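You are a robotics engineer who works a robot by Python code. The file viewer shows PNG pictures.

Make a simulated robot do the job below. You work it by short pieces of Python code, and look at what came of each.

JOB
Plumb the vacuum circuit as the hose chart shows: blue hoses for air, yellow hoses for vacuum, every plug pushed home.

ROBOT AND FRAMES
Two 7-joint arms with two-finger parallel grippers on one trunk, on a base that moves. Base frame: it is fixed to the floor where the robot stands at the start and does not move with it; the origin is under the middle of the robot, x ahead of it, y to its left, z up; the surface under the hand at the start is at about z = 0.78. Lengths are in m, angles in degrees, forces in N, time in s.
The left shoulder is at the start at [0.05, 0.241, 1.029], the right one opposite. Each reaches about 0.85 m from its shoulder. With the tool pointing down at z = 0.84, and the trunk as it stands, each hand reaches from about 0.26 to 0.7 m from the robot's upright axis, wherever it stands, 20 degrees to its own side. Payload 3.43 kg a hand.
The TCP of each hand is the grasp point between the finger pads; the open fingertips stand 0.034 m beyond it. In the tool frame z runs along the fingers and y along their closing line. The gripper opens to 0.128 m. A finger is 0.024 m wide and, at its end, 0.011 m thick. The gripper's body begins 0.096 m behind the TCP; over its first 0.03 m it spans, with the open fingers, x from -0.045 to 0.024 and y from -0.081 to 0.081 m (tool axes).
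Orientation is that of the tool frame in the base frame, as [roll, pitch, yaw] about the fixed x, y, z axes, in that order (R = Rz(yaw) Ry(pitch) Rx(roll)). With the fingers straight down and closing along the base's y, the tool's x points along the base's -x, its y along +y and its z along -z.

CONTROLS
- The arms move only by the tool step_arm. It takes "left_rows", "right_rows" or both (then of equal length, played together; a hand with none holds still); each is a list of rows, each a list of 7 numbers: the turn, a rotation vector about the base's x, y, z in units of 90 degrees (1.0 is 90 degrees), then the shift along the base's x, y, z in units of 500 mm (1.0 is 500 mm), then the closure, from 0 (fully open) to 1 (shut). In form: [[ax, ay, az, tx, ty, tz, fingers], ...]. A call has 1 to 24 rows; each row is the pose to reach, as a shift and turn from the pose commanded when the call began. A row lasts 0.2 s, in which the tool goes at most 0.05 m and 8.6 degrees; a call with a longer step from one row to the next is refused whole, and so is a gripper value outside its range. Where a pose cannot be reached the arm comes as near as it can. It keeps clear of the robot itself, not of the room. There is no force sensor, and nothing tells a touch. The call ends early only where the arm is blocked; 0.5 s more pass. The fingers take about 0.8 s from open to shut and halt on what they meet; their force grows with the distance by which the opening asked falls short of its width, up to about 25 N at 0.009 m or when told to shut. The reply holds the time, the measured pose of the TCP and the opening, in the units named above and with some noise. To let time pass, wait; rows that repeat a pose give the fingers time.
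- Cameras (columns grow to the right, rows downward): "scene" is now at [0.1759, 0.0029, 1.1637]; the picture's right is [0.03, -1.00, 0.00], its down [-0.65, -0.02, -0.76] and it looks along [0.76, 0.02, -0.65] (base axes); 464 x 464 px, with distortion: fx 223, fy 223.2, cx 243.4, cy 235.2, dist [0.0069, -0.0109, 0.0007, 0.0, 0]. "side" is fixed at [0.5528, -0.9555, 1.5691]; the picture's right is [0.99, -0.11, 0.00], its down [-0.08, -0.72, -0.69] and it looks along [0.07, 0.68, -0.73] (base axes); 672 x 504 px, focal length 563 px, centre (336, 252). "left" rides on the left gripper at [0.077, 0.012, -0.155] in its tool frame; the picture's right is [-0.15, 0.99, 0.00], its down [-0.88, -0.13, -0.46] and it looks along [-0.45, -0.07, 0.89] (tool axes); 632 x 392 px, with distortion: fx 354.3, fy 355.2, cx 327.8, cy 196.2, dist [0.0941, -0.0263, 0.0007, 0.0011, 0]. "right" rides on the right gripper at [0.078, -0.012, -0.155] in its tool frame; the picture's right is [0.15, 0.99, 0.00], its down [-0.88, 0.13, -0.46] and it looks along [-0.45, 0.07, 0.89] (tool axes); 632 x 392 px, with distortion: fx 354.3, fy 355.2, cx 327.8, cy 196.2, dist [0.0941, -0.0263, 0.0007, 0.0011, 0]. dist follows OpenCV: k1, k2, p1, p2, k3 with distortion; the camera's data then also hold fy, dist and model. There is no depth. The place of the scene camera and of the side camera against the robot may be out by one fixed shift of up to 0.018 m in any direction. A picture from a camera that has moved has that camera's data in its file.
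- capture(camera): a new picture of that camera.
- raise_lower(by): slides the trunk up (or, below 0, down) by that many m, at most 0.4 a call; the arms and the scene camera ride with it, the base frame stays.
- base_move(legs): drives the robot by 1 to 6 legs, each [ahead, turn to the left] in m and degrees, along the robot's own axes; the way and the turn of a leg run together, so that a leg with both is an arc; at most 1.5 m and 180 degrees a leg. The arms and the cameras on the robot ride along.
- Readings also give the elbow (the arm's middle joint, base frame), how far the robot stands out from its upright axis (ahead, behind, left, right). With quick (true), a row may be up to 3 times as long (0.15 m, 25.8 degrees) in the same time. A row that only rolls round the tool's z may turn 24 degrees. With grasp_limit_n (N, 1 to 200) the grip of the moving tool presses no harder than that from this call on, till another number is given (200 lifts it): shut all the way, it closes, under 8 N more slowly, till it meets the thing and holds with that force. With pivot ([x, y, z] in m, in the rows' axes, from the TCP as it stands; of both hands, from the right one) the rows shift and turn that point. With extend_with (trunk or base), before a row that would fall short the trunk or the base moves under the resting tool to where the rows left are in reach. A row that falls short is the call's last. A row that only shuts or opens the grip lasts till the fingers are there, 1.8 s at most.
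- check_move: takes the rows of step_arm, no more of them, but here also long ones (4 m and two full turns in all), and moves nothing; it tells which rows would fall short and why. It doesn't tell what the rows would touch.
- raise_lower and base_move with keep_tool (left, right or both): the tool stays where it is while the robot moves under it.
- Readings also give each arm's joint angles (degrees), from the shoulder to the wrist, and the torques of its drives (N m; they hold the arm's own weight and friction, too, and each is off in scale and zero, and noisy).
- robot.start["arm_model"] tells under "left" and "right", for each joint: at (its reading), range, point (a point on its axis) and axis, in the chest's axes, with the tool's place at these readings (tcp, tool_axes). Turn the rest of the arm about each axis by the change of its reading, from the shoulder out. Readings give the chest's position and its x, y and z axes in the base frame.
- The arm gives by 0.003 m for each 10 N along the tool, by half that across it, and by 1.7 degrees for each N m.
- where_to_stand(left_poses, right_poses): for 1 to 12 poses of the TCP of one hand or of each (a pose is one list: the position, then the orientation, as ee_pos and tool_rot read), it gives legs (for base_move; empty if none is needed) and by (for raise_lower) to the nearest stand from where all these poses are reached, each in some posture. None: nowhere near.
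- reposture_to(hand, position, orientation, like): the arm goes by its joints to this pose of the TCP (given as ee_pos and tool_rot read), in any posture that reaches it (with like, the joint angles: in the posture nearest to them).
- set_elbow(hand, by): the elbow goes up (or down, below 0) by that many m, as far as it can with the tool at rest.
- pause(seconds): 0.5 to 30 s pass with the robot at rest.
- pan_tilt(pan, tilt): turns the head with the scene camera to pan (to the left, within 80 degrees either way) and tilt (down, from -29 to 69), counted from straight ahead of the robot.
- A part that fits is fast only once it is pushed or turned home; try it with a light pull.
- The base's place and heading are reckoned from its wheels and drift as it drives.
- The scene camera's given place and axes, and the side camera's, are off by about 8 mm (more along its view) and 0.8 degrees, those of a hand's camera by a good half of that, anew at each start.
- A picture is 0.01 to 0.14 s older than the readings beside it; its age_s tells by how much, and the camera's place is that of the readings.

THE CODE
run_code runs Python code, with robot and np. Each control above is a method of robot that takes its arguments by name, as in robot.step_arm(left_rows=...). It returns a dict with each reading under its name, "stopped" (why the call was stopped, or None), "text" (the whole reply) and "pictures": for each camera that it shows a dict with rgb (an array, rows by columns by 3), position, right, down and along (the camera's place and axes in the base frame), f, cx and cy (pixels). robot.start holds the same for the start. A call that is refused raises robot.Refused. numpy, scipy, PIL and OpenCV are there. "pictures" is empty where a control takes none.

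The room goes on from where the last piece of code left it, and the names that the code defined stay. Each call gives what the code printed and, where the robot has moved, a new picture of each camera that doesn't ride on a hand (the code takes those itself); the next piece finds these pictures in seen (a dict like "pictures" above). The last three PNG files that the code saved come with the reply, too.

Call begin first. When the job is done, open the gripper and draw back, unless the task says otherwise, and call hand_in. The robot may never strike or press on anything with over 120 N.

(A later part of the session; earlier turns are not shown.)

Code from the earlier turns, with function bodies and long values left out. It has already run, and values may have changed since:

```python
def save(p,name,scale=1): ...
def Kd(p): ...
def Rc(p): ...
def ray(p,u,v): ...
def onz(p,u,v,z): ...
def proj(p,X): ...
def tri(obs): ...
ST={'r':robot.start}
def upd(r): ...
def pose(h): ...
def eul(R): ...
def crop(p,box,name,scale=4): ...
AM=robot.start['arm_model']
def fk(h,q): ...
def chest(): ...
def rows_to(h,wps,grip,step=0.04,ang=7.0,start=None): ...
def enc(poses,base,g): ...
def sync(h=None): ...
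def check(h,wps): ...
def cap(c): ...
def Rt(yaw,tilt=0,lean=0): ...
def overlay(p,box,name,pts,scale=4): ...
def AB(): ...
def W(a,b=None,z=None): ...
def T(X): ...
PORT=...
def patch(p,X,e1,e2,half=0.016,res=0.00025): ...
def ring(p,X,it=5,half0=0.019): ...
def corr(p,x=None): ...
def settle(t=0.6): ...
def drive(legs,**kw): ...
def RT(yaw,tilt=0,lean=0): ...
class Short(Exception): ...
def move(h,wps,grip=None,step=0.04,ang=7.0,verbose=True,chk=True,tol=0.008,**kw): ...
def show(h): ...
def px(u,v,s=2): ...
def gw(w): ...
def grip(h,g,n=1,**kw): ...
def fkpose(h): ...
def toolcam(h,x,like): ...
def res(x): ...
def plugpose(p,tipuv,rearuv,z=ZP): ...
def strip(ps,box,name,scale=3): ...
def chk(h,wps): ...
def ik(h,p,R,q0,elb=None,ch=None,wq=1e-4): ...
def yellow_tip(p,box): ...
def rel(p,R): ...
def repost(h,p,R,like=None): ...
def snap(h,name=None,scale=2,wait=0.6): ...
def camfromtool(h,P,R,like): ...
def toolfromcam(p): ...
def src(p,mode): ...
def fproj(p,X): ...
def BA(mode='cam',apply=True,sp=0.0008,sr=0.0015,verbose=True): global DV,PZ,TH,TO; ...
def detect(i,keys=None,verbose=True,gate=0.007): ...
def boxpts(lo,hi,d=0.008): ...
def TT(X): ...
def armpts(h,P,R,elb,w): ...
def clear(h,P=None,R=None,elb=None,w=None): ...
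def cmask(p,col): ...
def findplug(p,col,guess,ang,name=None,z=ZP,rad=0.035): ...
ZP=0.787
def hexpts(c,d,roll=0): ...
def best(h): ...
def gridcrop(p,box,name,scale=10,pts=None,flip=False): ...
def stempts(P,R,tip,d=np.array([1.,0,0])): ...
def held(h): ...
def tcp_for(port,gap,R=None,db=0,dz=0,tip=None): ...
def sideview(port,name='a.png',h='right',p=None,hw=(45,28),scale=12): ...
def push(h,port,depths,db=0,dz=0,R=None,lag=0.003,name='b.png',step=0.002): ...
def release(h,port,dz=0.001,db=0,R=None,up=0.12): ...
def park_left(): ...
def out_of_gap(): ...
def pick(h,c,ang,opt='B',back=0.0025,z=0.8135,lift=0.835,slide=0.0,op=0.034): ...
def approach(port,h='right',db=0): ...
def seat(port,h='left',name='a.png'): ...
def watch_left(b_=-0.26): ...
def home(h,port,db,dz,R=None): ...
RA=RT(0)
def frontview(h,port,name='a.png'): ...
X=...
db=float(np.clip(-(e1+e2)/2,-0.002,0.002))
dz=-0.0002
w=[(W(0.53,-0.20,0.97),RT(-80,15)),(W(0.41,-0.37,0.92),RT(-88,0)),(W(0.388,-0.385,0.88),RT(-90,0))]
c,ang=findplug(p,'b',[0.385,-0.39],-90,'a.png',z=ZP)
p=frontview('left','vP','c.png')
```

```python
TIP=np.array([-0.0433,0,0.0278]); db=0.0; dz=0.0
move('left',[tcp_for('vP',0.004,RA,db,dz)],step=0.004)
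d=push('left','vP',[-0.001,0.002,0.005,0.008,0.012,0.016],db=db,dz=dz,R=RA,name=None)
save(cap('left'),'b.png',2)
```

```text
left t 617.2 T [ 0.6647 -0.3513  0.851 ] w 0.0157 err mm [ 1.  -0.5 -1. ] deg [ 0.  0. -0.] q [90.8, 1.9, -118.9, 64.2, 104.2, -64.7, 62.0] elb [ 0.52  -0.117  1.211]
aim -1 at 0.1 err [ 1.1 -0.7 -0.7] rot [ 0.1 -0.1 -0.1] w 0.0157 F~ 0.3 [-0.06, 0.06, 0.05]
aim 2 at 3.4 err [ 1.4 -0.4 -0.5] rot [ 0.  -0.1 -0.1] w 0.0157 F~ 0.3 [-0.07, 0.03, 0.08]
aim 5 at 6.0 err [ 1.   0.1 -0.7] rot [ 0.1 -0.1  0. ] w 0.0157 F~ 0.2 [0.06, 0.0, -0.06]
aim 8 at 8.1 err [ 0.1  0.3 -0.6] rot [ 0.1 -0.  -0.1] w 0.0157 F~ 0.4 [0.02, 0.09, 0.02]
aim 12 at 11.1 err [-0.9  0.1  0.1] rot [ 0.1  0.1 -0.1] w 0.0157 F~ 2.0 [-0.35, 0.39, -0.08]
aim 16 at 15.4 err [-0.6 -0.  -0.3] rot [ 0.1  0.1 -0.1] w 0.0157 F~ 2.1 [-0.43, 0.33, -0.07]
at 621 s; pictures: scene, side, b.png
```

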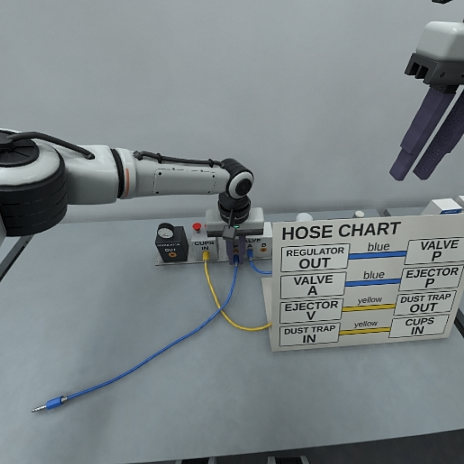

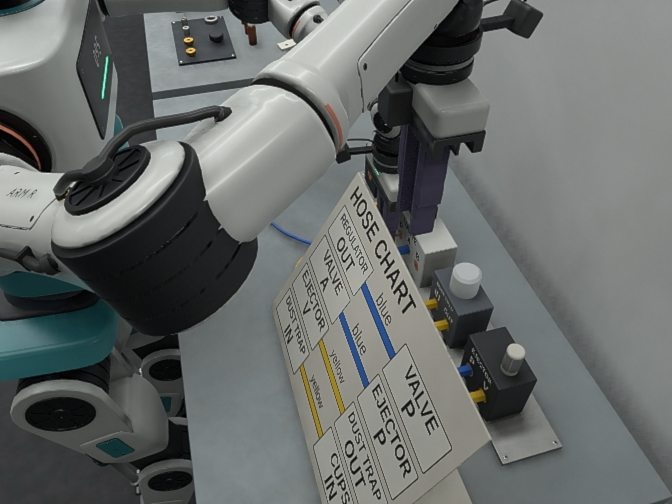

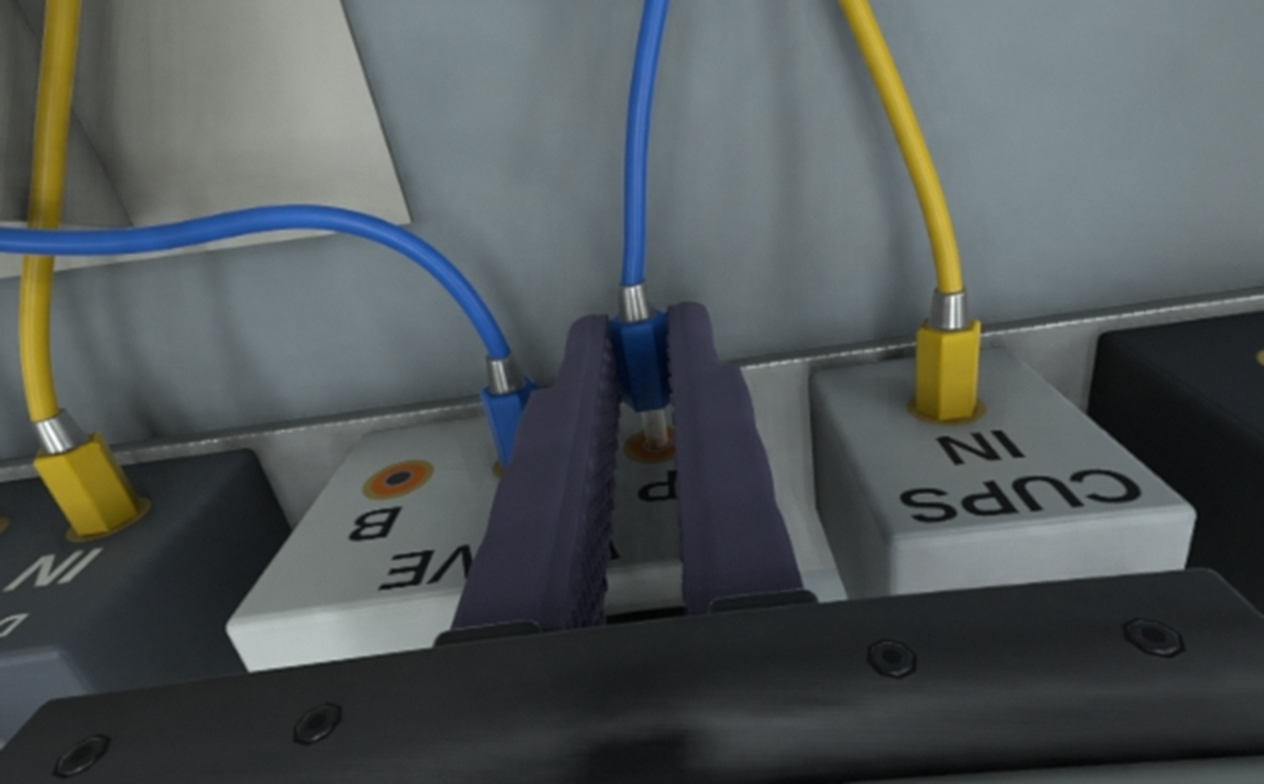

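```python
d=push('left','vP',[0.020,0.024,0.027,0.030],db=db,dz=dz,R=RA,lag=0.0085,name=None)
push('left','vP',[d],db=db,dz=dz,R=RA,name=None)
grip('left',gw(0.023))
push('left','vP',[d-0.004],db=db,dz=dz,R=RA,name=None)
grip('left',1.0); TIP=TIP+[-0.004,0,0]
d=push('left','vP',[0.030,0.033,0.036,0.038,0.040],db=db,dz=dz,R=RA,lag=0.0085,name=None)
push('left','vP',[d,d-0.0045,d+0.006,d+0.0005],db=db,dz=dz,R=RA,lag=0.012,name=None)
crop(cap('left'),(220,120,520,300),'a.png',4)
grip('left',gw(0.025))
move('left',[tcp_for('vP',-0.024,RA,db,dz+0.002),tcp_for('vP',-0.022,RA,db,dz+0.03)],step=0.006,verbose=False)
move('left',[tcp_for('vP',-0.015,RA,db,dz+0.07),(W(0.63,-0.30,0.94),RT(-20,0))],step=0.02); print(clear('left'))
grip('left',gw(0.07)); snap('left','b.png')
```

```text
aim 20 at 18.0 err [-2.  -0.   0.6] rot [0.3 0.4 0.2] w 0.0157 F~ 5.1 [-0.65, 1.18, -0.16]
aim 24 at 19.8 err [-4.2  1.   0.8] rot [0.3 0.5 0.2] w 0.0157 F~ 9.9 [-1.47, 2.15, -0.17]
aim 27 at 23.2 err [-3.8  0.4 -0.4] rot [0.1 0.7 0.1] w 0.0157 F~ 9.1 [-1.45, 1.89, -0.14]
aim 30 at 26.5 err [-3.5  0.7 -0.2] rot [0.2 0.5 0. ] w 0.0157 F~ 8.6 [-1.45, 1.75, -0.08]
aim 26 at 25.8 err [-0.7  0.8 -1.5] rot [0.2 0.1 0. ] w 0.0157 F~ 1.9 [-0.11, 0.48, -0.11]
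left t 625.7 T [ 0.6949 -0.3512  0.8519] w 0.0224 err mm [ 0.7 -0.4 -0.1] deg [0.1 0.  0.1] q [88.0, -1.0, -116.8, 53.1, 105.2, -67.8, 54.6] elb [ 0.516 -0.137  1.201]
aim 22 at 23.7 err [ 1.2  0.1 -0.6] rot [ 0.1 -0.  -0. ] w 0.0224 F~ 0.2 [-0.01, -0.04, 0.05]
left t 627.1 T [ 0.6899 -0.3515  0.8525] w 0.0155 err mm [-0.3 -0.7  0.5] deg [0.2 0.  0.1] q [88.4, -0.4, -116.9, 54.9, 104.8, -67.4, 55.8] elb [ 0.518 -0.133  1.2  ]
aim 30 at 27.3 err [-2.7  0.   0.5] rot [ 0.2  0.3 -0. ] w 0.0155 F~ 4.6 [-0.77, 0.93, -0.1]
aim 33 at 29.7 err [-3.3 -0.3  0.9] rot [0.3 0.6 0. ] w 0.0155 F~ 8.5 [-1.61, 1.55, -0.13]
aim 36 at 31.5 err [-4.5 -0.3  1.1] rot [0.2 0.8 0. ] w 0.0155 F~ 9.0 [-1.67, 1.66, -0.02]
aim 38 at 31.4 err [-6.6 -0.   0.3] rot [0.3 0.9 0. ] w 0.0155 F~ 11.1 [-2.0, 2.11, -0.17]
aim 40 at 31.8 err [-8.2  0.2  1.2] rot [0.3 1.1 0. ] w 0.0155 F~ 14.9 [-2.55, 2.98, -0.17]
aim 32 at 31.5 err [-0.4  0.1 -0. ] rot [ 0.2  0.3 -0. ] w 0.0155 F~ 2.0 [-0.44, 0.28, 0.0]
aim 27 at 31.0 err [ 3.7  0.3 -0.8] rot [ 0.1 -0.3 -0. ] w 0.0155 F~ 5.4 [0.85, -1.13, 0.08]
aim 38 at 31.3 err [-6.5 -0.7  0.3] rot [ 0.3  0.8 -0. ] w 0.0155 F~ 12.0 [-2.11, 2.33, 0.03]
aim 32 at 30.8 err [-1.6  0.2 -0.4] rot [0.3 0.4 0.1] w 0.0155 F~ 4.7 [-0.55, 1.1, -0.03]
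left t 635.3 T [ 0.6946 -0.3515  0.8516] w 0.0244 err mm [-1.4 -0.7 -0.4] deg [-0.1 -0.2  0.1] q [88.6, -1.0, -117.7, 53.2, 106.2, -67.1, 54.5] elb [ 0.517 -0.138  1.196]
left t 639.1 T [ 0.6298 -0.3003  0.9401] w 0.0244 err mm [-0.2 -0.3  0.1] deg [-0.1  0.1 -0.2] q [102.9, 16.0, -115.3, 86.9, 104.5, -69.5, 48.3] elb [ 0.511 -0.043  1.276]
{'body': 48}
left t 640.2 T [ 0.6293 -0.3006  0.9396] w 0.0702 err mm [-0.7 -0.6 -0.4] deg [ 0.   0.1 -0.1] q [102.8, 16.0, -115.2, 86.9, 104.4, -69.6, 48.5] elb [ 0.511 -0.043  1.276]
view 113
at 641 s; pictures: scene, side, a.png, b.png
```

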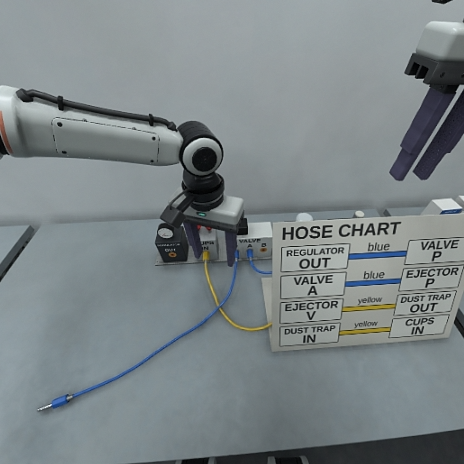

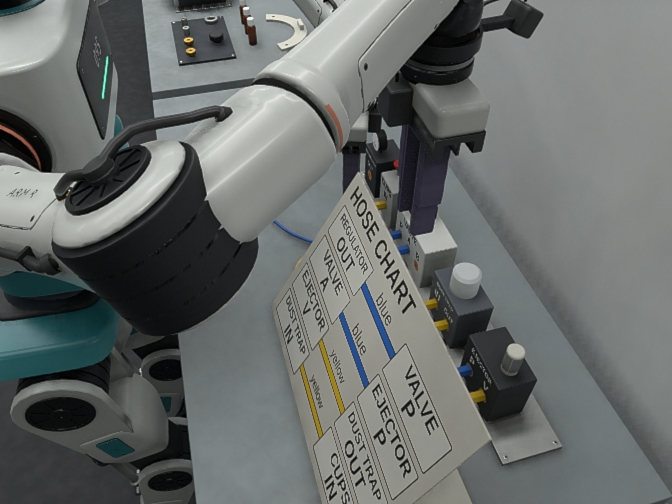

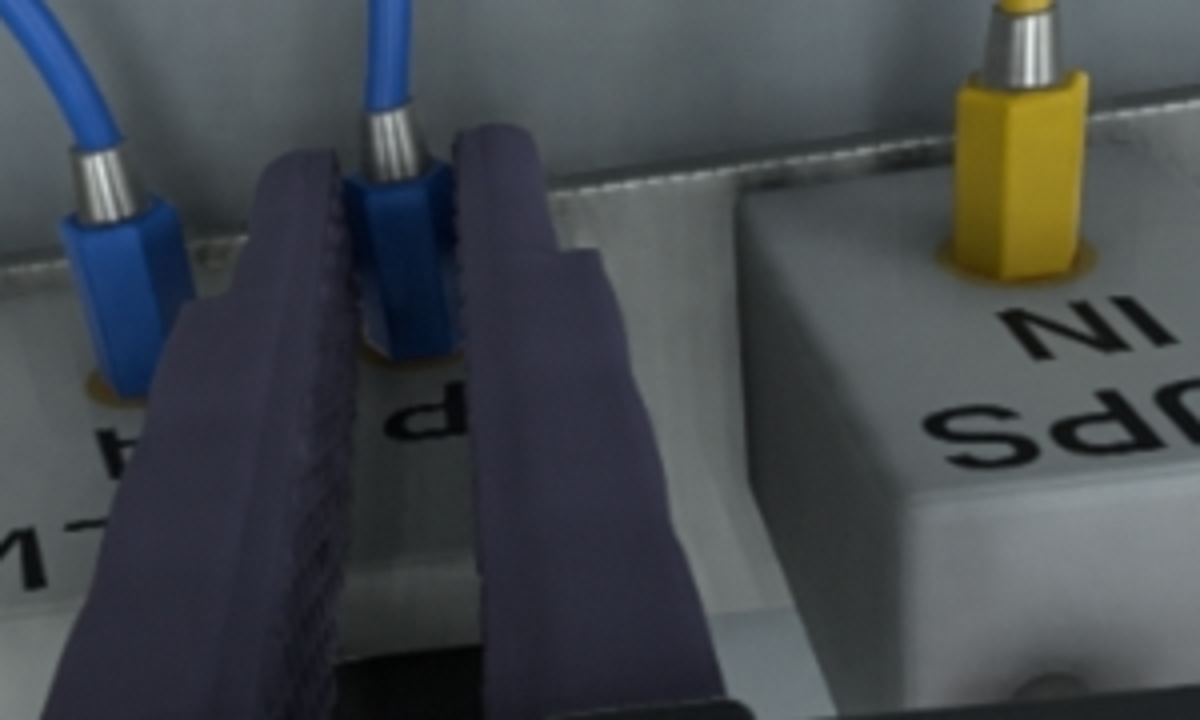

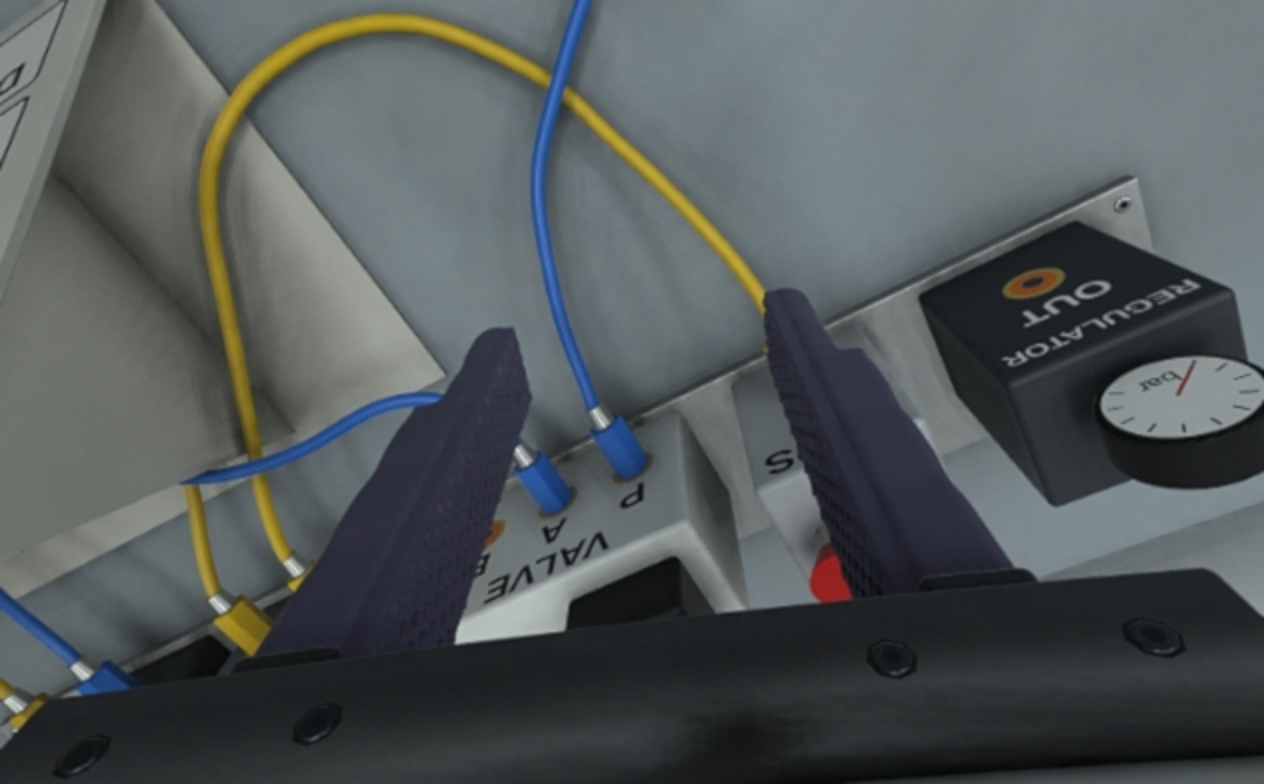

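```python
p=cap('scene'); save(p['rgb'] if isinstance(p,dict) else p,'s.png') if False else None
```

```text
at 641 s; pictures: none, as the robot has not moved
```

```python
p=cap('scene'); save(p,'s.png',2)
p2=cap('side'); save(p2,'b.png',2)
show('left')
q0=np.array(ST['r']['left_joint angles']) if 'left_joint angles' in ST['r'] else None
print([k for k in ST['r'].keys()])
print(AM['left']['range'])
print(T(onz(corr(p),(59,401),ZP)) if True else '')
```

```text
left t 640.8 T [ 0.6293 -0.3005  0.9396] w 0.0702 err mm [-0.7 -0.5 -0.4] deg [ 0.   0.1 -0.1] q [102.8, 16.0, -115.2, 86.9, 104.4, -69.6, 48.5] elb [ 0.511 -0.043  1.276]
['stopped', 'text', 'clock', 'left_ee_pos', 'left_tool_rot', 'left_gripper_width', 'left_joint angles', 'left_joint torques', 'left_elbow', 'right_ee_pos', 'right_tool_rot', 'right_gripper_width', 'right_joint angles', 'right_joint torques', 'right_elbow', 'trunk travel left (down, up)', 'robot x, y, heading', 'stands out', 'chest position', 'chest axes', 'head pan, tilt', 'pictures']
[[-66.0, 170.0], [-23.0, 147.0], [-147.0, 147.0], [2.0, 144.0], [-164.0, 164.0], [-115.0, 115.0], [-172.0, 172.0]]
Traceback (most recent call last):
  File "code107", line 7, in <module>
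    print(T(onz(corr(p),(59,401),ZP)) if True else '')
                ~~~~^^^
  File "code11", line 6, in corr
    if x is None: x=HE[p['h']]
                       ~^^^^^
KeyError: 'h'
at 641 s; pictures: s.png, b.png
```

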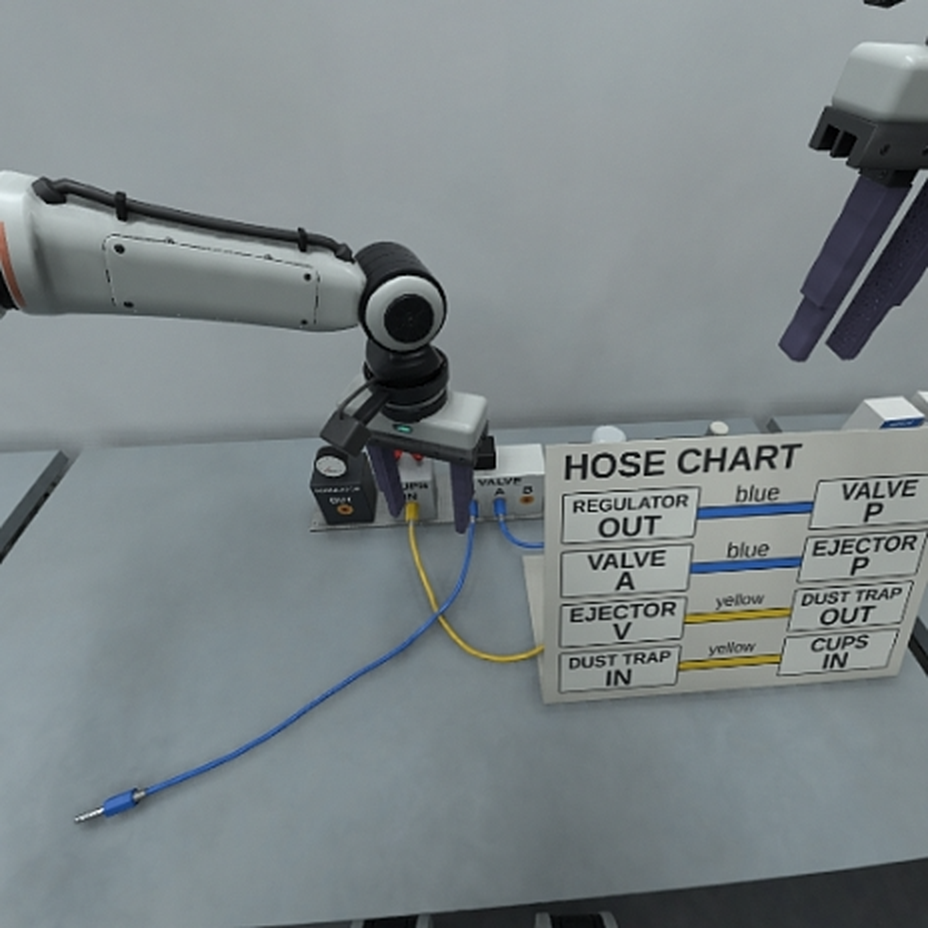

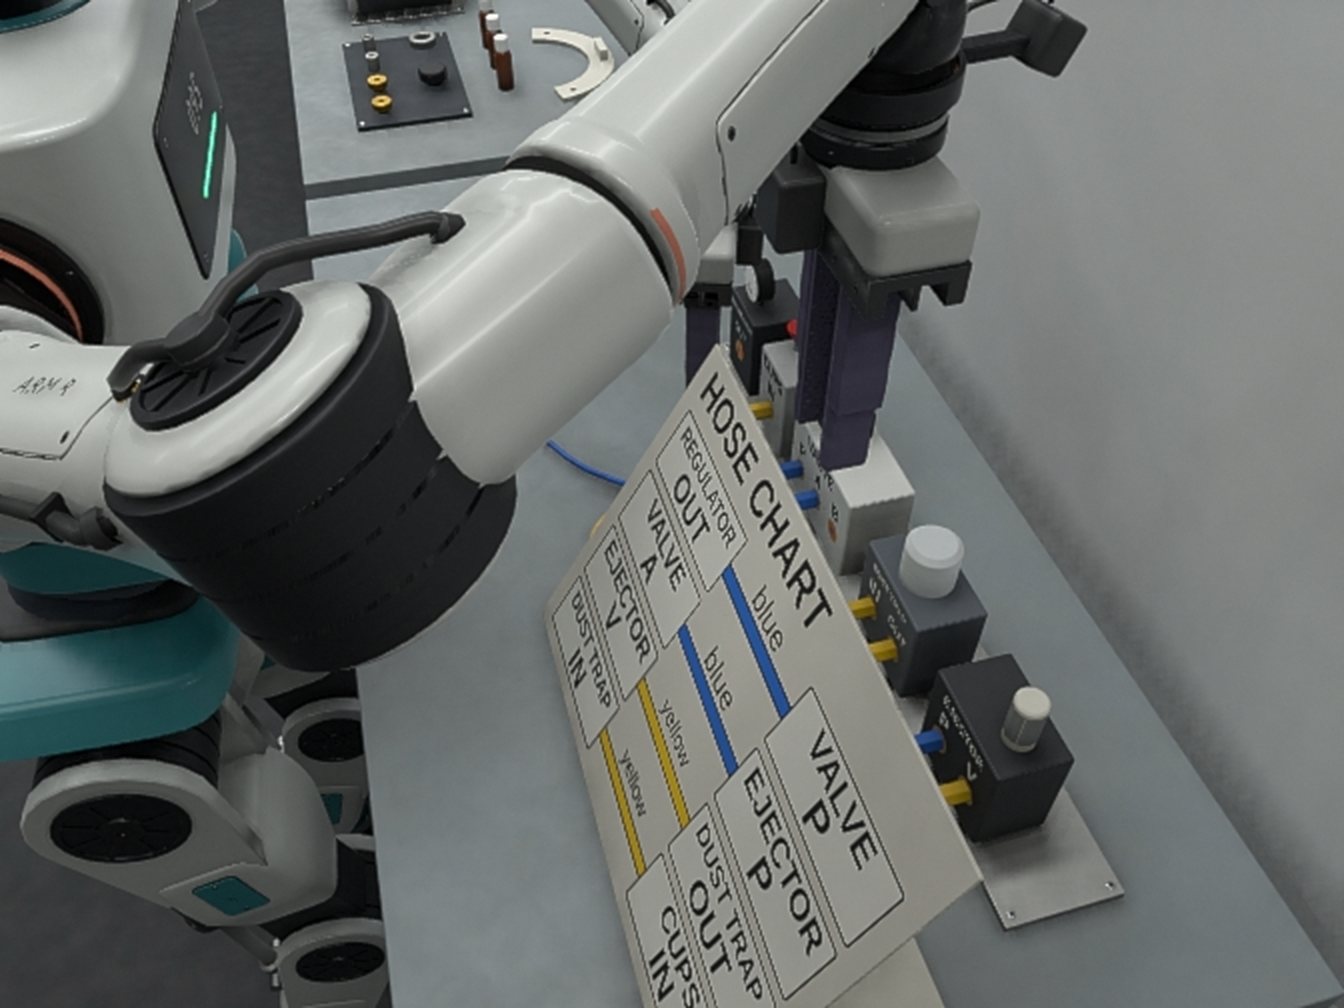

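```python
p=cap('scene')
X=T(onz(p,(60,401),ZP)); X2=T(onz(p,(38,410),ZP)); print(X,X2,np.degrees(np.arctan2(*(X2-X)[1::-1])))
print(T(onz(p,(172,255),0.8242)), PORT['reg'])
q0=np.array(ST['r']['left_joint angles'])
for yaw in (110,100,-70):
  for z in (0.88,0.8135):
    for qs in ([103,16,-115,87,104,-70,48],[60,30,-60,120,60,-60,130],[30,20,-30,120,0,-60,130],[30,40,-30,120,0,-60,-100],[30,40,-30,120,-100,60,0]):
        q,e,P=ik('left',W(X[0],X[1],z),RT(yaw),np.array(qs,float))
        print(yaw,z,q.round(0),round(e*1000,1),T(P[3]).round(2))
```

```text
Traceback (most recent call last):
  File "code108", line 2, in <module>
    X=T(onz(p,(60,401),ZP)); X2=T(onz(p,(38,410),ZP)); print(X,X2,np.degrees(np.arctan2(*(X2-X)[1::-1])))
        ~~~^^^^^^^^^^^^^^^
TypeError: onz() missing 1 required positional argument: 'z'
at 641 s; pictures: none, as the robot has not moved
```

```python
X=T(onz(p,60,401,ZP)); X2=T(onz(p,38,410,ZP)); print(X,X2,np.degrees(np.arctan2(*(X2-X)[1::-1])))
print(T(onz(p,172,255,0.8242)), PORT['reg'])
q0=np.array(ST['r']['left_joint angles'])
for yaw in (110,-70):
  for z in (0.88,0.8135):
    for qs in ([103,16,-115,87,104,-70,48],[60,30,-60,120,60,-60,130],[30,20,-30,120,0,-60,130],[30,40,-30,120,0,-60,-100],[30,40,-30,120,-100,60,0]):
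        q,e,P=ik('left',W(X[0],X[1],z),RT(yaw),np.array(qs,float))
        print(yaw,z,q.round(0),round(e*1000,1),T(P[3]).round(2))
```

```text
[0.3836 0.0224 0.787 ] [0.3699 0.0599 0.787 ] 110.01696819580285
[ 0.7104 -0.1585  0.8242] [0.711, np.float64(-0.17121221830945416), 0.8242]
110 0.88 [  95.  104. -122.  143.   67.  -75.  155.] 0.0 [0.17 0.21 1.2 ]
110 0.88 [ 46. 102. -78. 143.  69. -64. 160.] 0.0 [0.2  0.21 1.25]
110 0.88 [ 11. 107. -48. 143.  70. -55. 164.] 0.0 [0.23 0.21 1.29]
110 0.88 [ -34.  144.  -26.  143.   48.  -15. -157.] 0.0 [0.37 0.09 1.41]
110 0.88 [  17.  105.  -53.  143. -111.   57.  -17.] 0.0 [0.22 0.21 1.28]
110 0.8135 [  85.   95. -129.  136.   56.  -61.  163.] 0.0 [0.22 0.22 1.21]
110 0.8135 [ 39.  94. -84. 136.  56. -58. 165.] 0.0 [0.23 0.22 1.22]
110 0.8135 [ 10.  95. -57. 136.  56. -56. 167.] 0.0 [0.24 0.22 1.23]
110 0.8135 [ -44.  117.  -14.  136.   51.  -35. -172.] 0.0 [0.33 0.18 1.3 ]
110 0.8135 [   9.   95.  -55.  136. -124.   56.  -13.] 0.0 [0.24 0.22 1.23]
-70 0.88 [  86.  103. -114.  143.   67.  -73.  -24.] 0.0 [0.17 0.21 1.21]
-70 0.88 [ 55. 102. -86. 143.  68. -66. -21.] 0.0 [0.19 0.21 1.24]
-70 0.88 [ 15. 106. -51. 143.  69. -57. -17.] 0.0 [0.22 0.21 1.29]
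-70 0.88 [  9. 107. -47. 143.  70. -55. -16.] 0.0 [0.23 0.21 1.3 ]
-70 0.88 [  11.  107.  -48.  143. -110.   55.  164.] 0.0 [0.23 0.21 1.29]
-70 0.8135 [  83.   95. -127.  136.   56.  -61.  -17.] 0.0 [0.22 0.22 1.21]
-70 0.8135 [ 35.  94. -80. 136.  56. -58. -15.] 0.0 [0.23 0.22 1.22]
-70 0.8135 [  5.  95. -51. 136.  56. -55. -13.] 0.0 [0.24 0.22 1.23]
-70 0.8135 [ 12.  94. -58. 136.  56. -56. -14.] 0.0 [0.24 0.22 1.23]
-70 0.8135 [ -43.   56.   15.  136. -130.   86.  143.] 0.0 [0.12 0.17 1.08]
at 641 s; pictures: none, as the robot has not moved
```

```python
print(ST['r']['trunk travel left (down, up)'])
wps=[(W(0.55,-0.17,0.92),RT(30)),(W(0.46,-0.04,0.89),RT(75))]
print(chk('left',wps))
move('left',wps,step=0.03,grip=gw(0.034)); print(clear('left'))
print(chk('left',[(W(0.39,0.005,0.868),RT(105))]))
p=snap('left','a.png')
```

```text
[-0.388, 0.013]
every row is in reach
left t 644.3 T [ 0.4592 -0.0406  0.8906] w 0.0343 err mm [-0.8 -0.6  0.6] deg [-0.  -0.1 -0.4] q [98.2, 78.2, -121.6, 134.7, 74.0, -72.2, 136.4] elb [0.31  0.202 1.224]
{}
every row is in reach
view 114
at 645 s; pictures: scene, side, a.png
```

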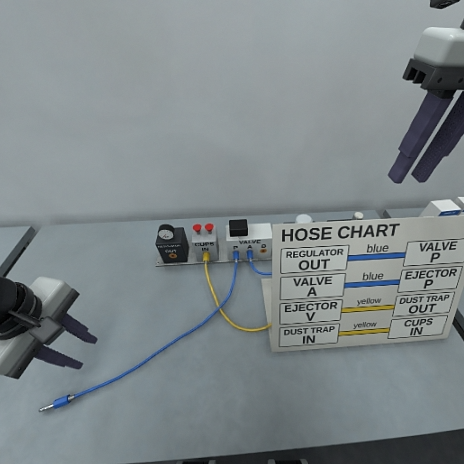

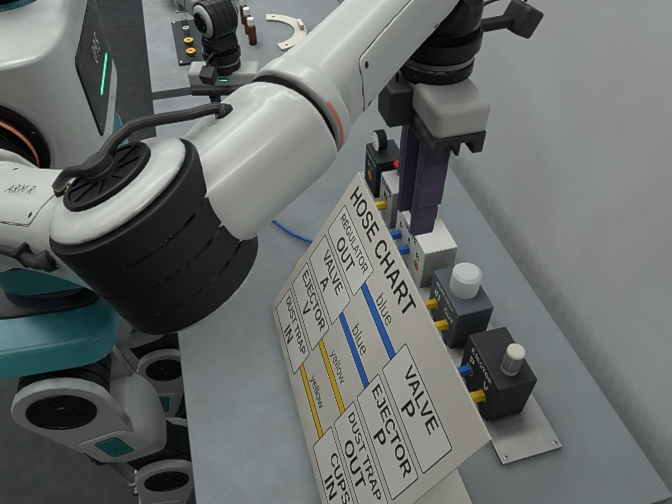

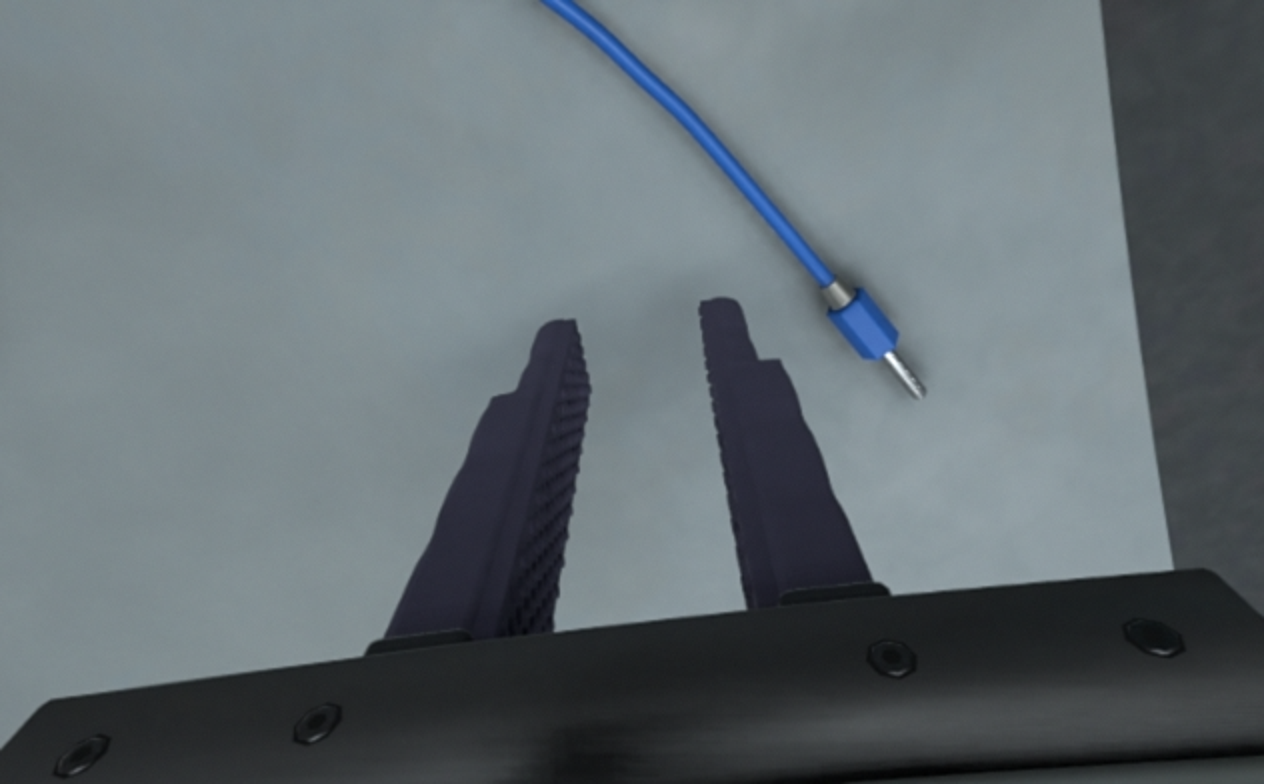

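```python
c,ang=findplug(p,'b',[0.384,0.012],110,None,z=ZP)
t=np.radians(ang); d=np.array([np.cos(t),np.sin(t)])
g=c[:2]-0.003*d
print(chk('left',[(W(g[0],g[1],0.866),RT(ang)),(W(g[0],g[1],0.8135),RT(ang))]))
move('left',[(W(g[0],g[1],0.866),RT(ang))],step=0.02,ang=5)
p=snap('left','b.png')
c,ang=findplug(p,'b',c[:2],ang,'a.png',z=ZP)
```

```text
plug [0.3893 0.0104 0.787 ] ang 108.1
every row is in reach
left t 646.9 T [0.3908 0.0072 0.8681] w 0.0343 err mm [ 0.5 -0.3  2.1] deg [-0.   0.1  0.1] q [91.6, 97.3, -123.8, 141.5, 63.6, -70.8, 160.1] elb [0.204 0.216 1.211]
view 115
plug [0.3878 0.0106 0.787 ] ang 108.2
at 647 s; pictures: scene, side, b.png, a.png
```

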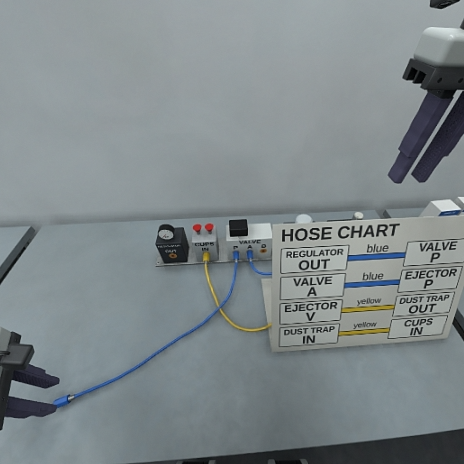

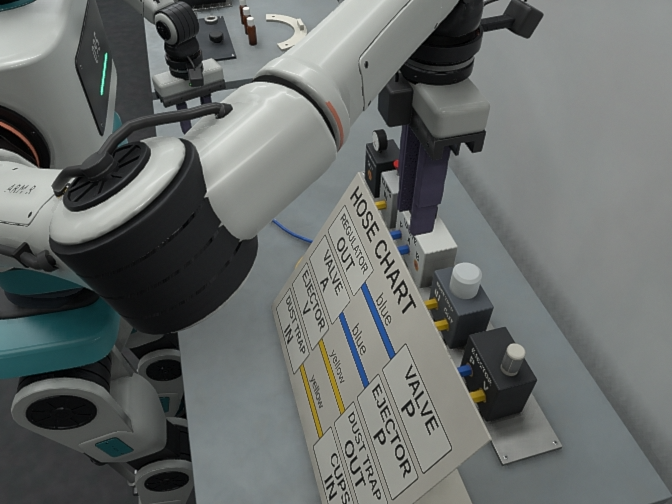

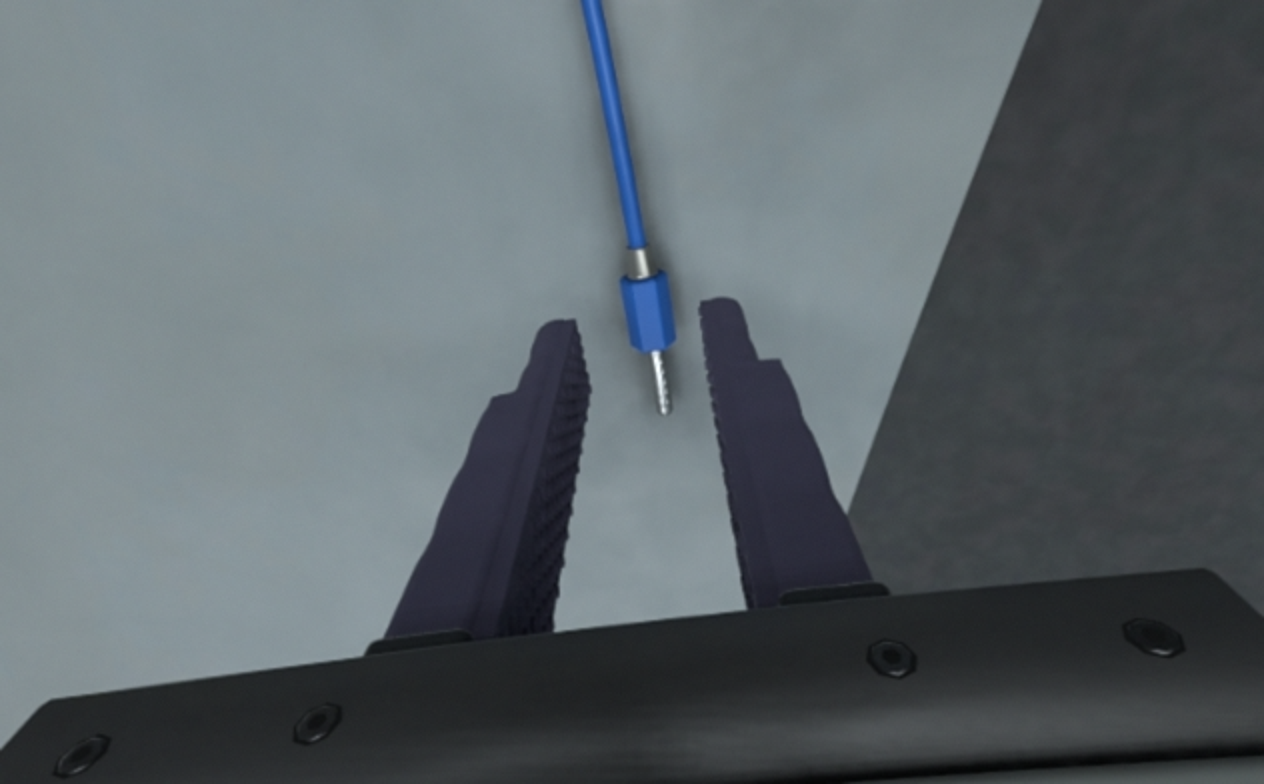

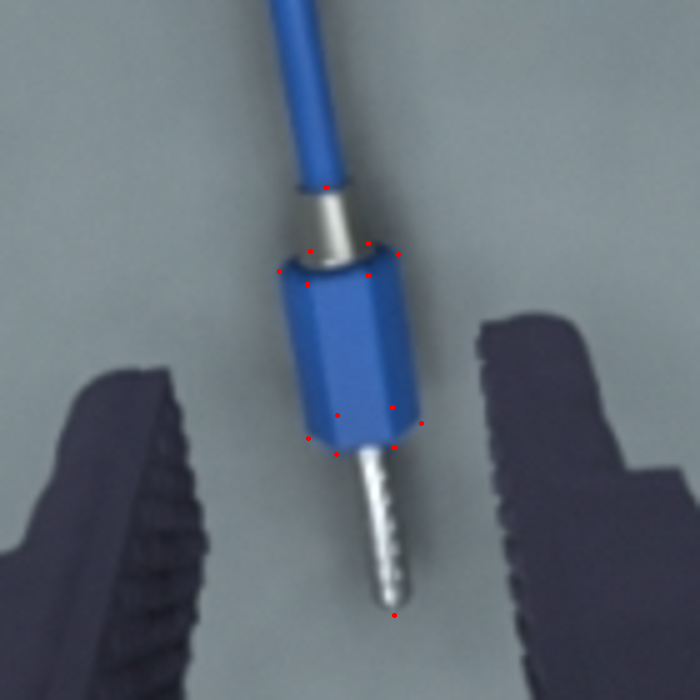

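```python
print(T(best('left')[0]))
pick('left',c,ang,opt='A',back=0.0035,op=0.032)
TIP=np.array([-0.046,0,0.0272]); TD=np.array([-1.,0,0])
print(ST['r']['left_gripper_width'])
```

```text
[0.3906 0.007  0.8679]
{}
err [ 1.0004 -0.2765  0.6223]
left t 650.6 T [0.3879 0.0076 0.8143] w 0.0325 err mm [-0.4  0.1  0.8] deg [ 0.  -0.  -0.1] q [84.8, 90.3, -129.4, 135.4, 55.0, -60.5, 165.9] elb [0.238 0.216 1.207]
view 116
left t 651.3 T [0.3879 0.0075 0.8144] w 0.0154 err mm [-0.4  0.   0.9] deg [ 0.  -0.  -0.1] q [84.8, 90.4, -129.4, 135.4, 55.0, -60.5, 165.9] elb [0.238 0.216 1.207]
view 117
left t 652.8 T [0.3898 0.0063 0.8362] w 0.0154 err mm [ 1.4 -1.2  1.2] deg [ 0.  -0.  -0.1] q [86.5, 93.4, -126.4, 138.1, 58.2, -64.4, 163.3] elb [0.223 0.215 1.21 ]
view 118
{}
0.0154
at 653 s; pictures: scene, side, a.png
```

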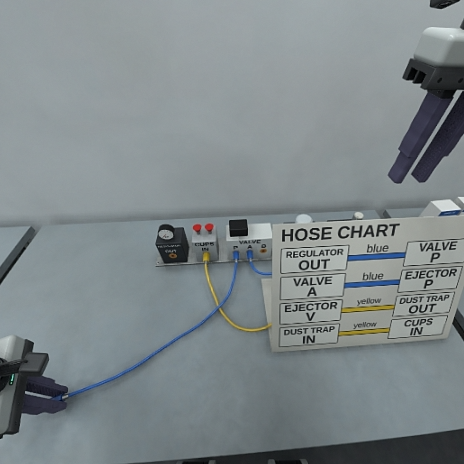

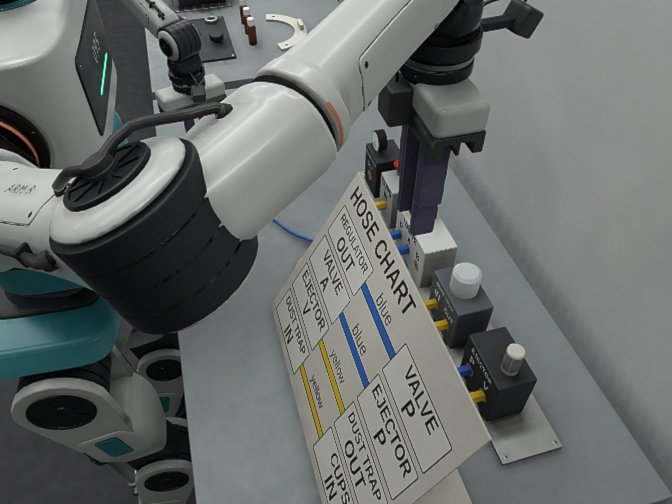

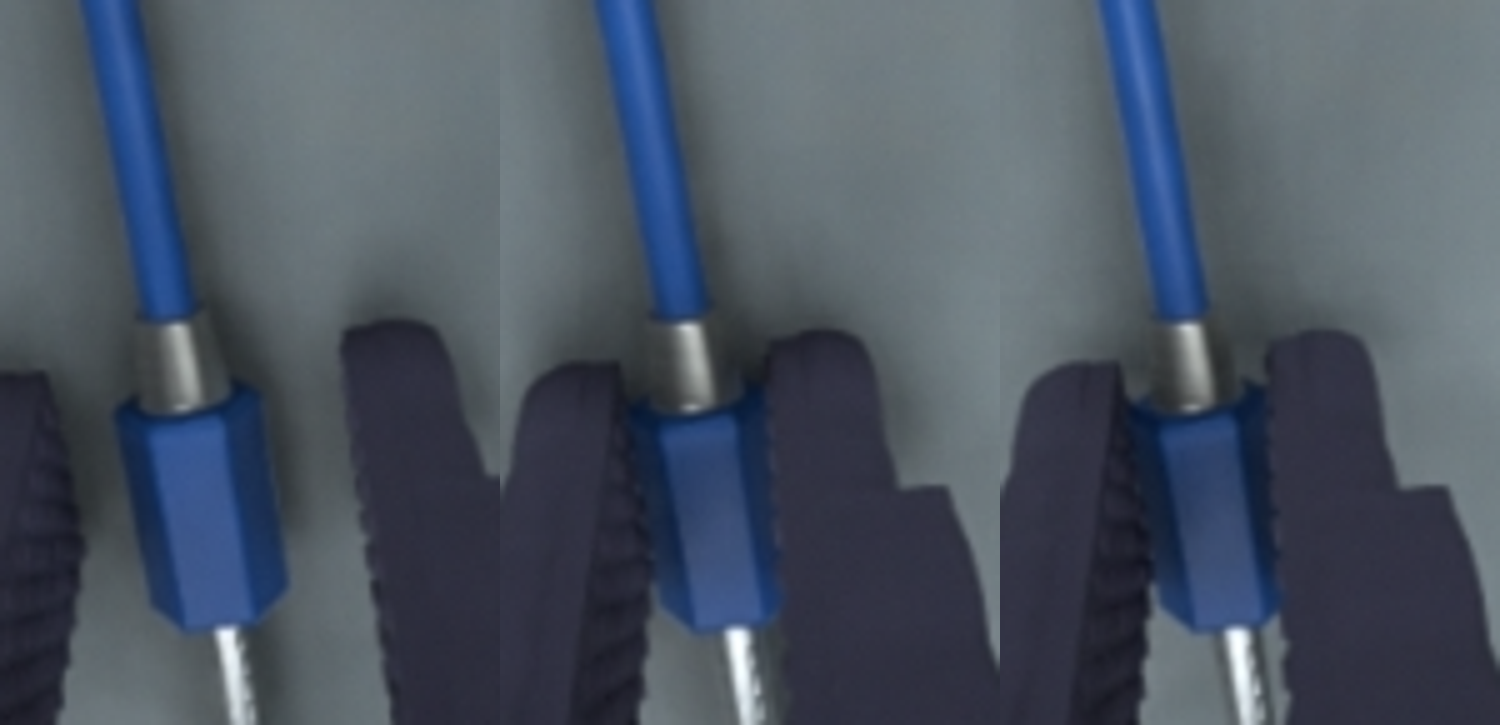

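```python
move('left',[(W(0.42,-0.008,0.845),RT(98)),(W(0.47,-0.03,0.85),RT(80))],step=0.009,ang=3); held('left')
move('left',[(W(0.54,-0.085,0.852),RT(47))],step=0.009,ang=3); held('left')
move('left',[(W(0.595,-0.145,0.852),RT(15))],step=0.009,ang=3); held('left'); print(clear('left'))
p=snap('left','a.png')
```

```text
left t 655.6 T [ 0.4701 -0.0301  0.8485] w 0.0154 err mm [ 0.1 -0.1 -1.5] deg [ 0.   0.1 -0. ] q [90.5, 76.3, -120.4, 129.0, 70.3, -67.1, 139.9] elb [0.313 0.199 1.207]
left t 658.2 T [ 0.54   -0.0863  0.8528] w 0.0154 err mm [ 0.  -1.3  0.8] deg [ 0.1 -0.2 -0. ] q [89.6, 58.6, -116.2, 116.4, 76.9, -66.4, 110.8] elb [0.4   0.152 1.209]
left t 660.9 T [ 0.5944 -0.1467  0.8531] w 0.0154 err mm [-0.6 -1.7  1.1] deg [0.1 0.1 0.1] q [90.6, 43.6, -114.6, 103.5, 84.5, -66.4, 79.2] elb [0.459 0.096 1.212]
{}
view 119
at 661 s; pictures: scene, side, a.png
```

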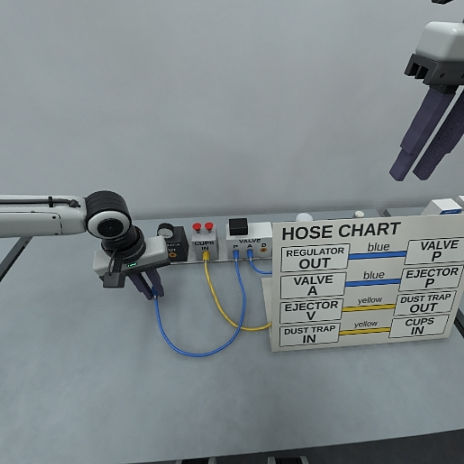

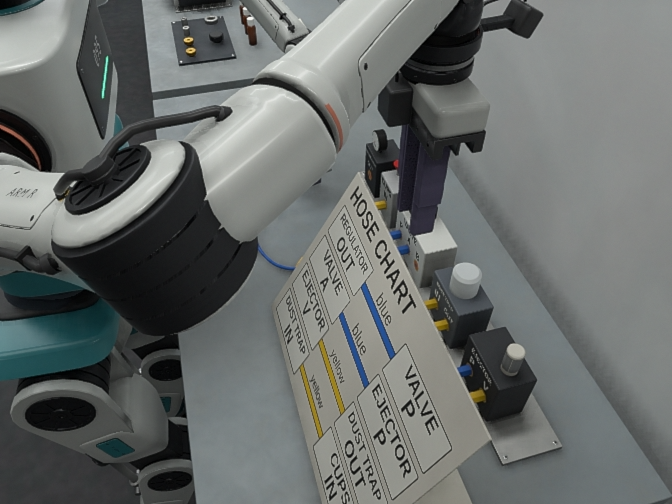

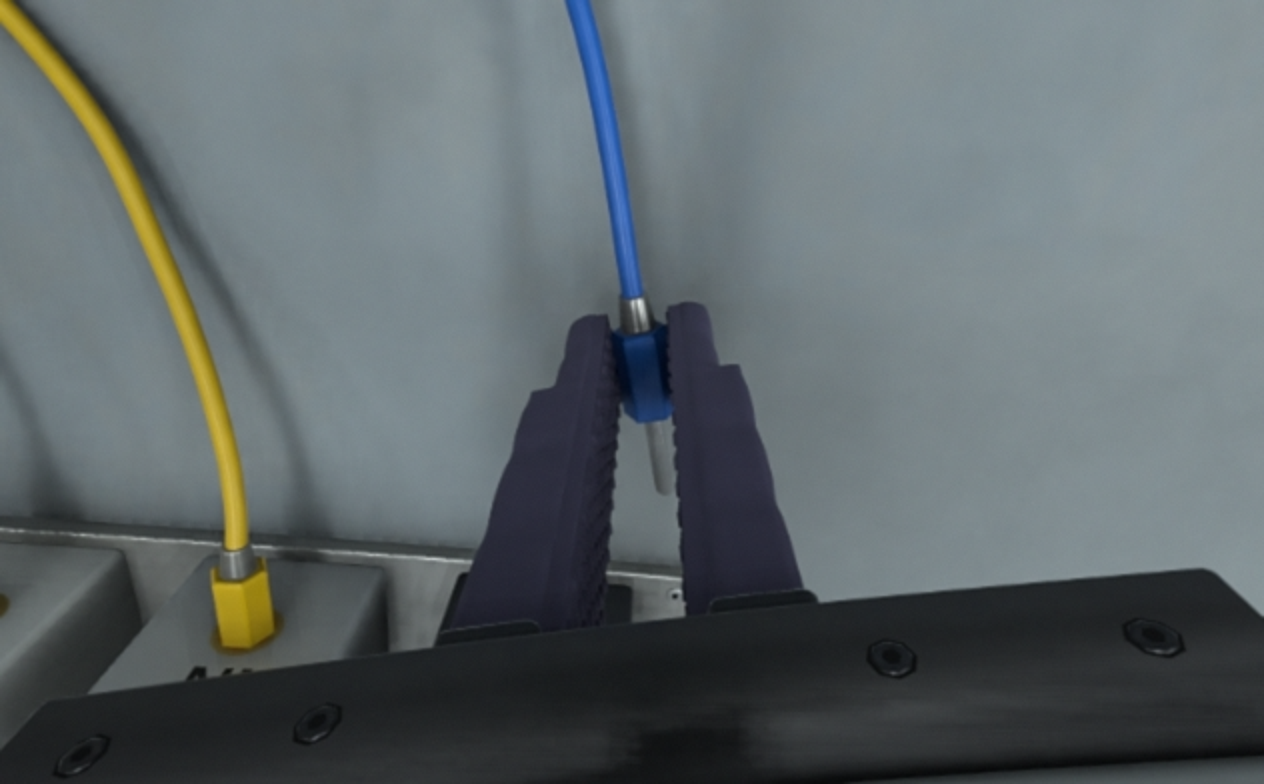

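```python
move('left',[tcp_for('reg',0.035,RA,0,-0.0004)],step=0.008,ang=3); held('left'); print(clear('left'))
move('left',[tcp_for('reg',0.015,RA,0,-0.0004)],step=0.004,ang=3); held('left'); print(clear('left'))
p=frontview('left','reg')
```

```text
left t 663.0 T [ 0.6301 -0.1721  0.8517] w 0.0154 err mm [ 0.1 -0.9  0.7] deg [-0.   0.1 -0.1] q [88.9, 36.3, -112.3, 93.5, 87.5, -67.3, 61.0] elb [0.479 0.059 1.202]
{'body_m': 48}
left t 664.4 T [ 0.6477 -0.1719  0.8502] w 0.0154 err mm [-2.3 -0.7 -0.8] deg [-0.  -0.   0.1] q [88.1, 34.6, -111.2, 88.4, 88.9, -67.8, 57.5] elb [0.485 0.05  1.202]
{'body_m': 31, 'fing_m': 51}
view 120
tip-port cam [-16.4  -0.8  -1.9] best [-16.3  -0.9  -0.9]
at 665 s; pictures: scene, side, a.png, b.png
```

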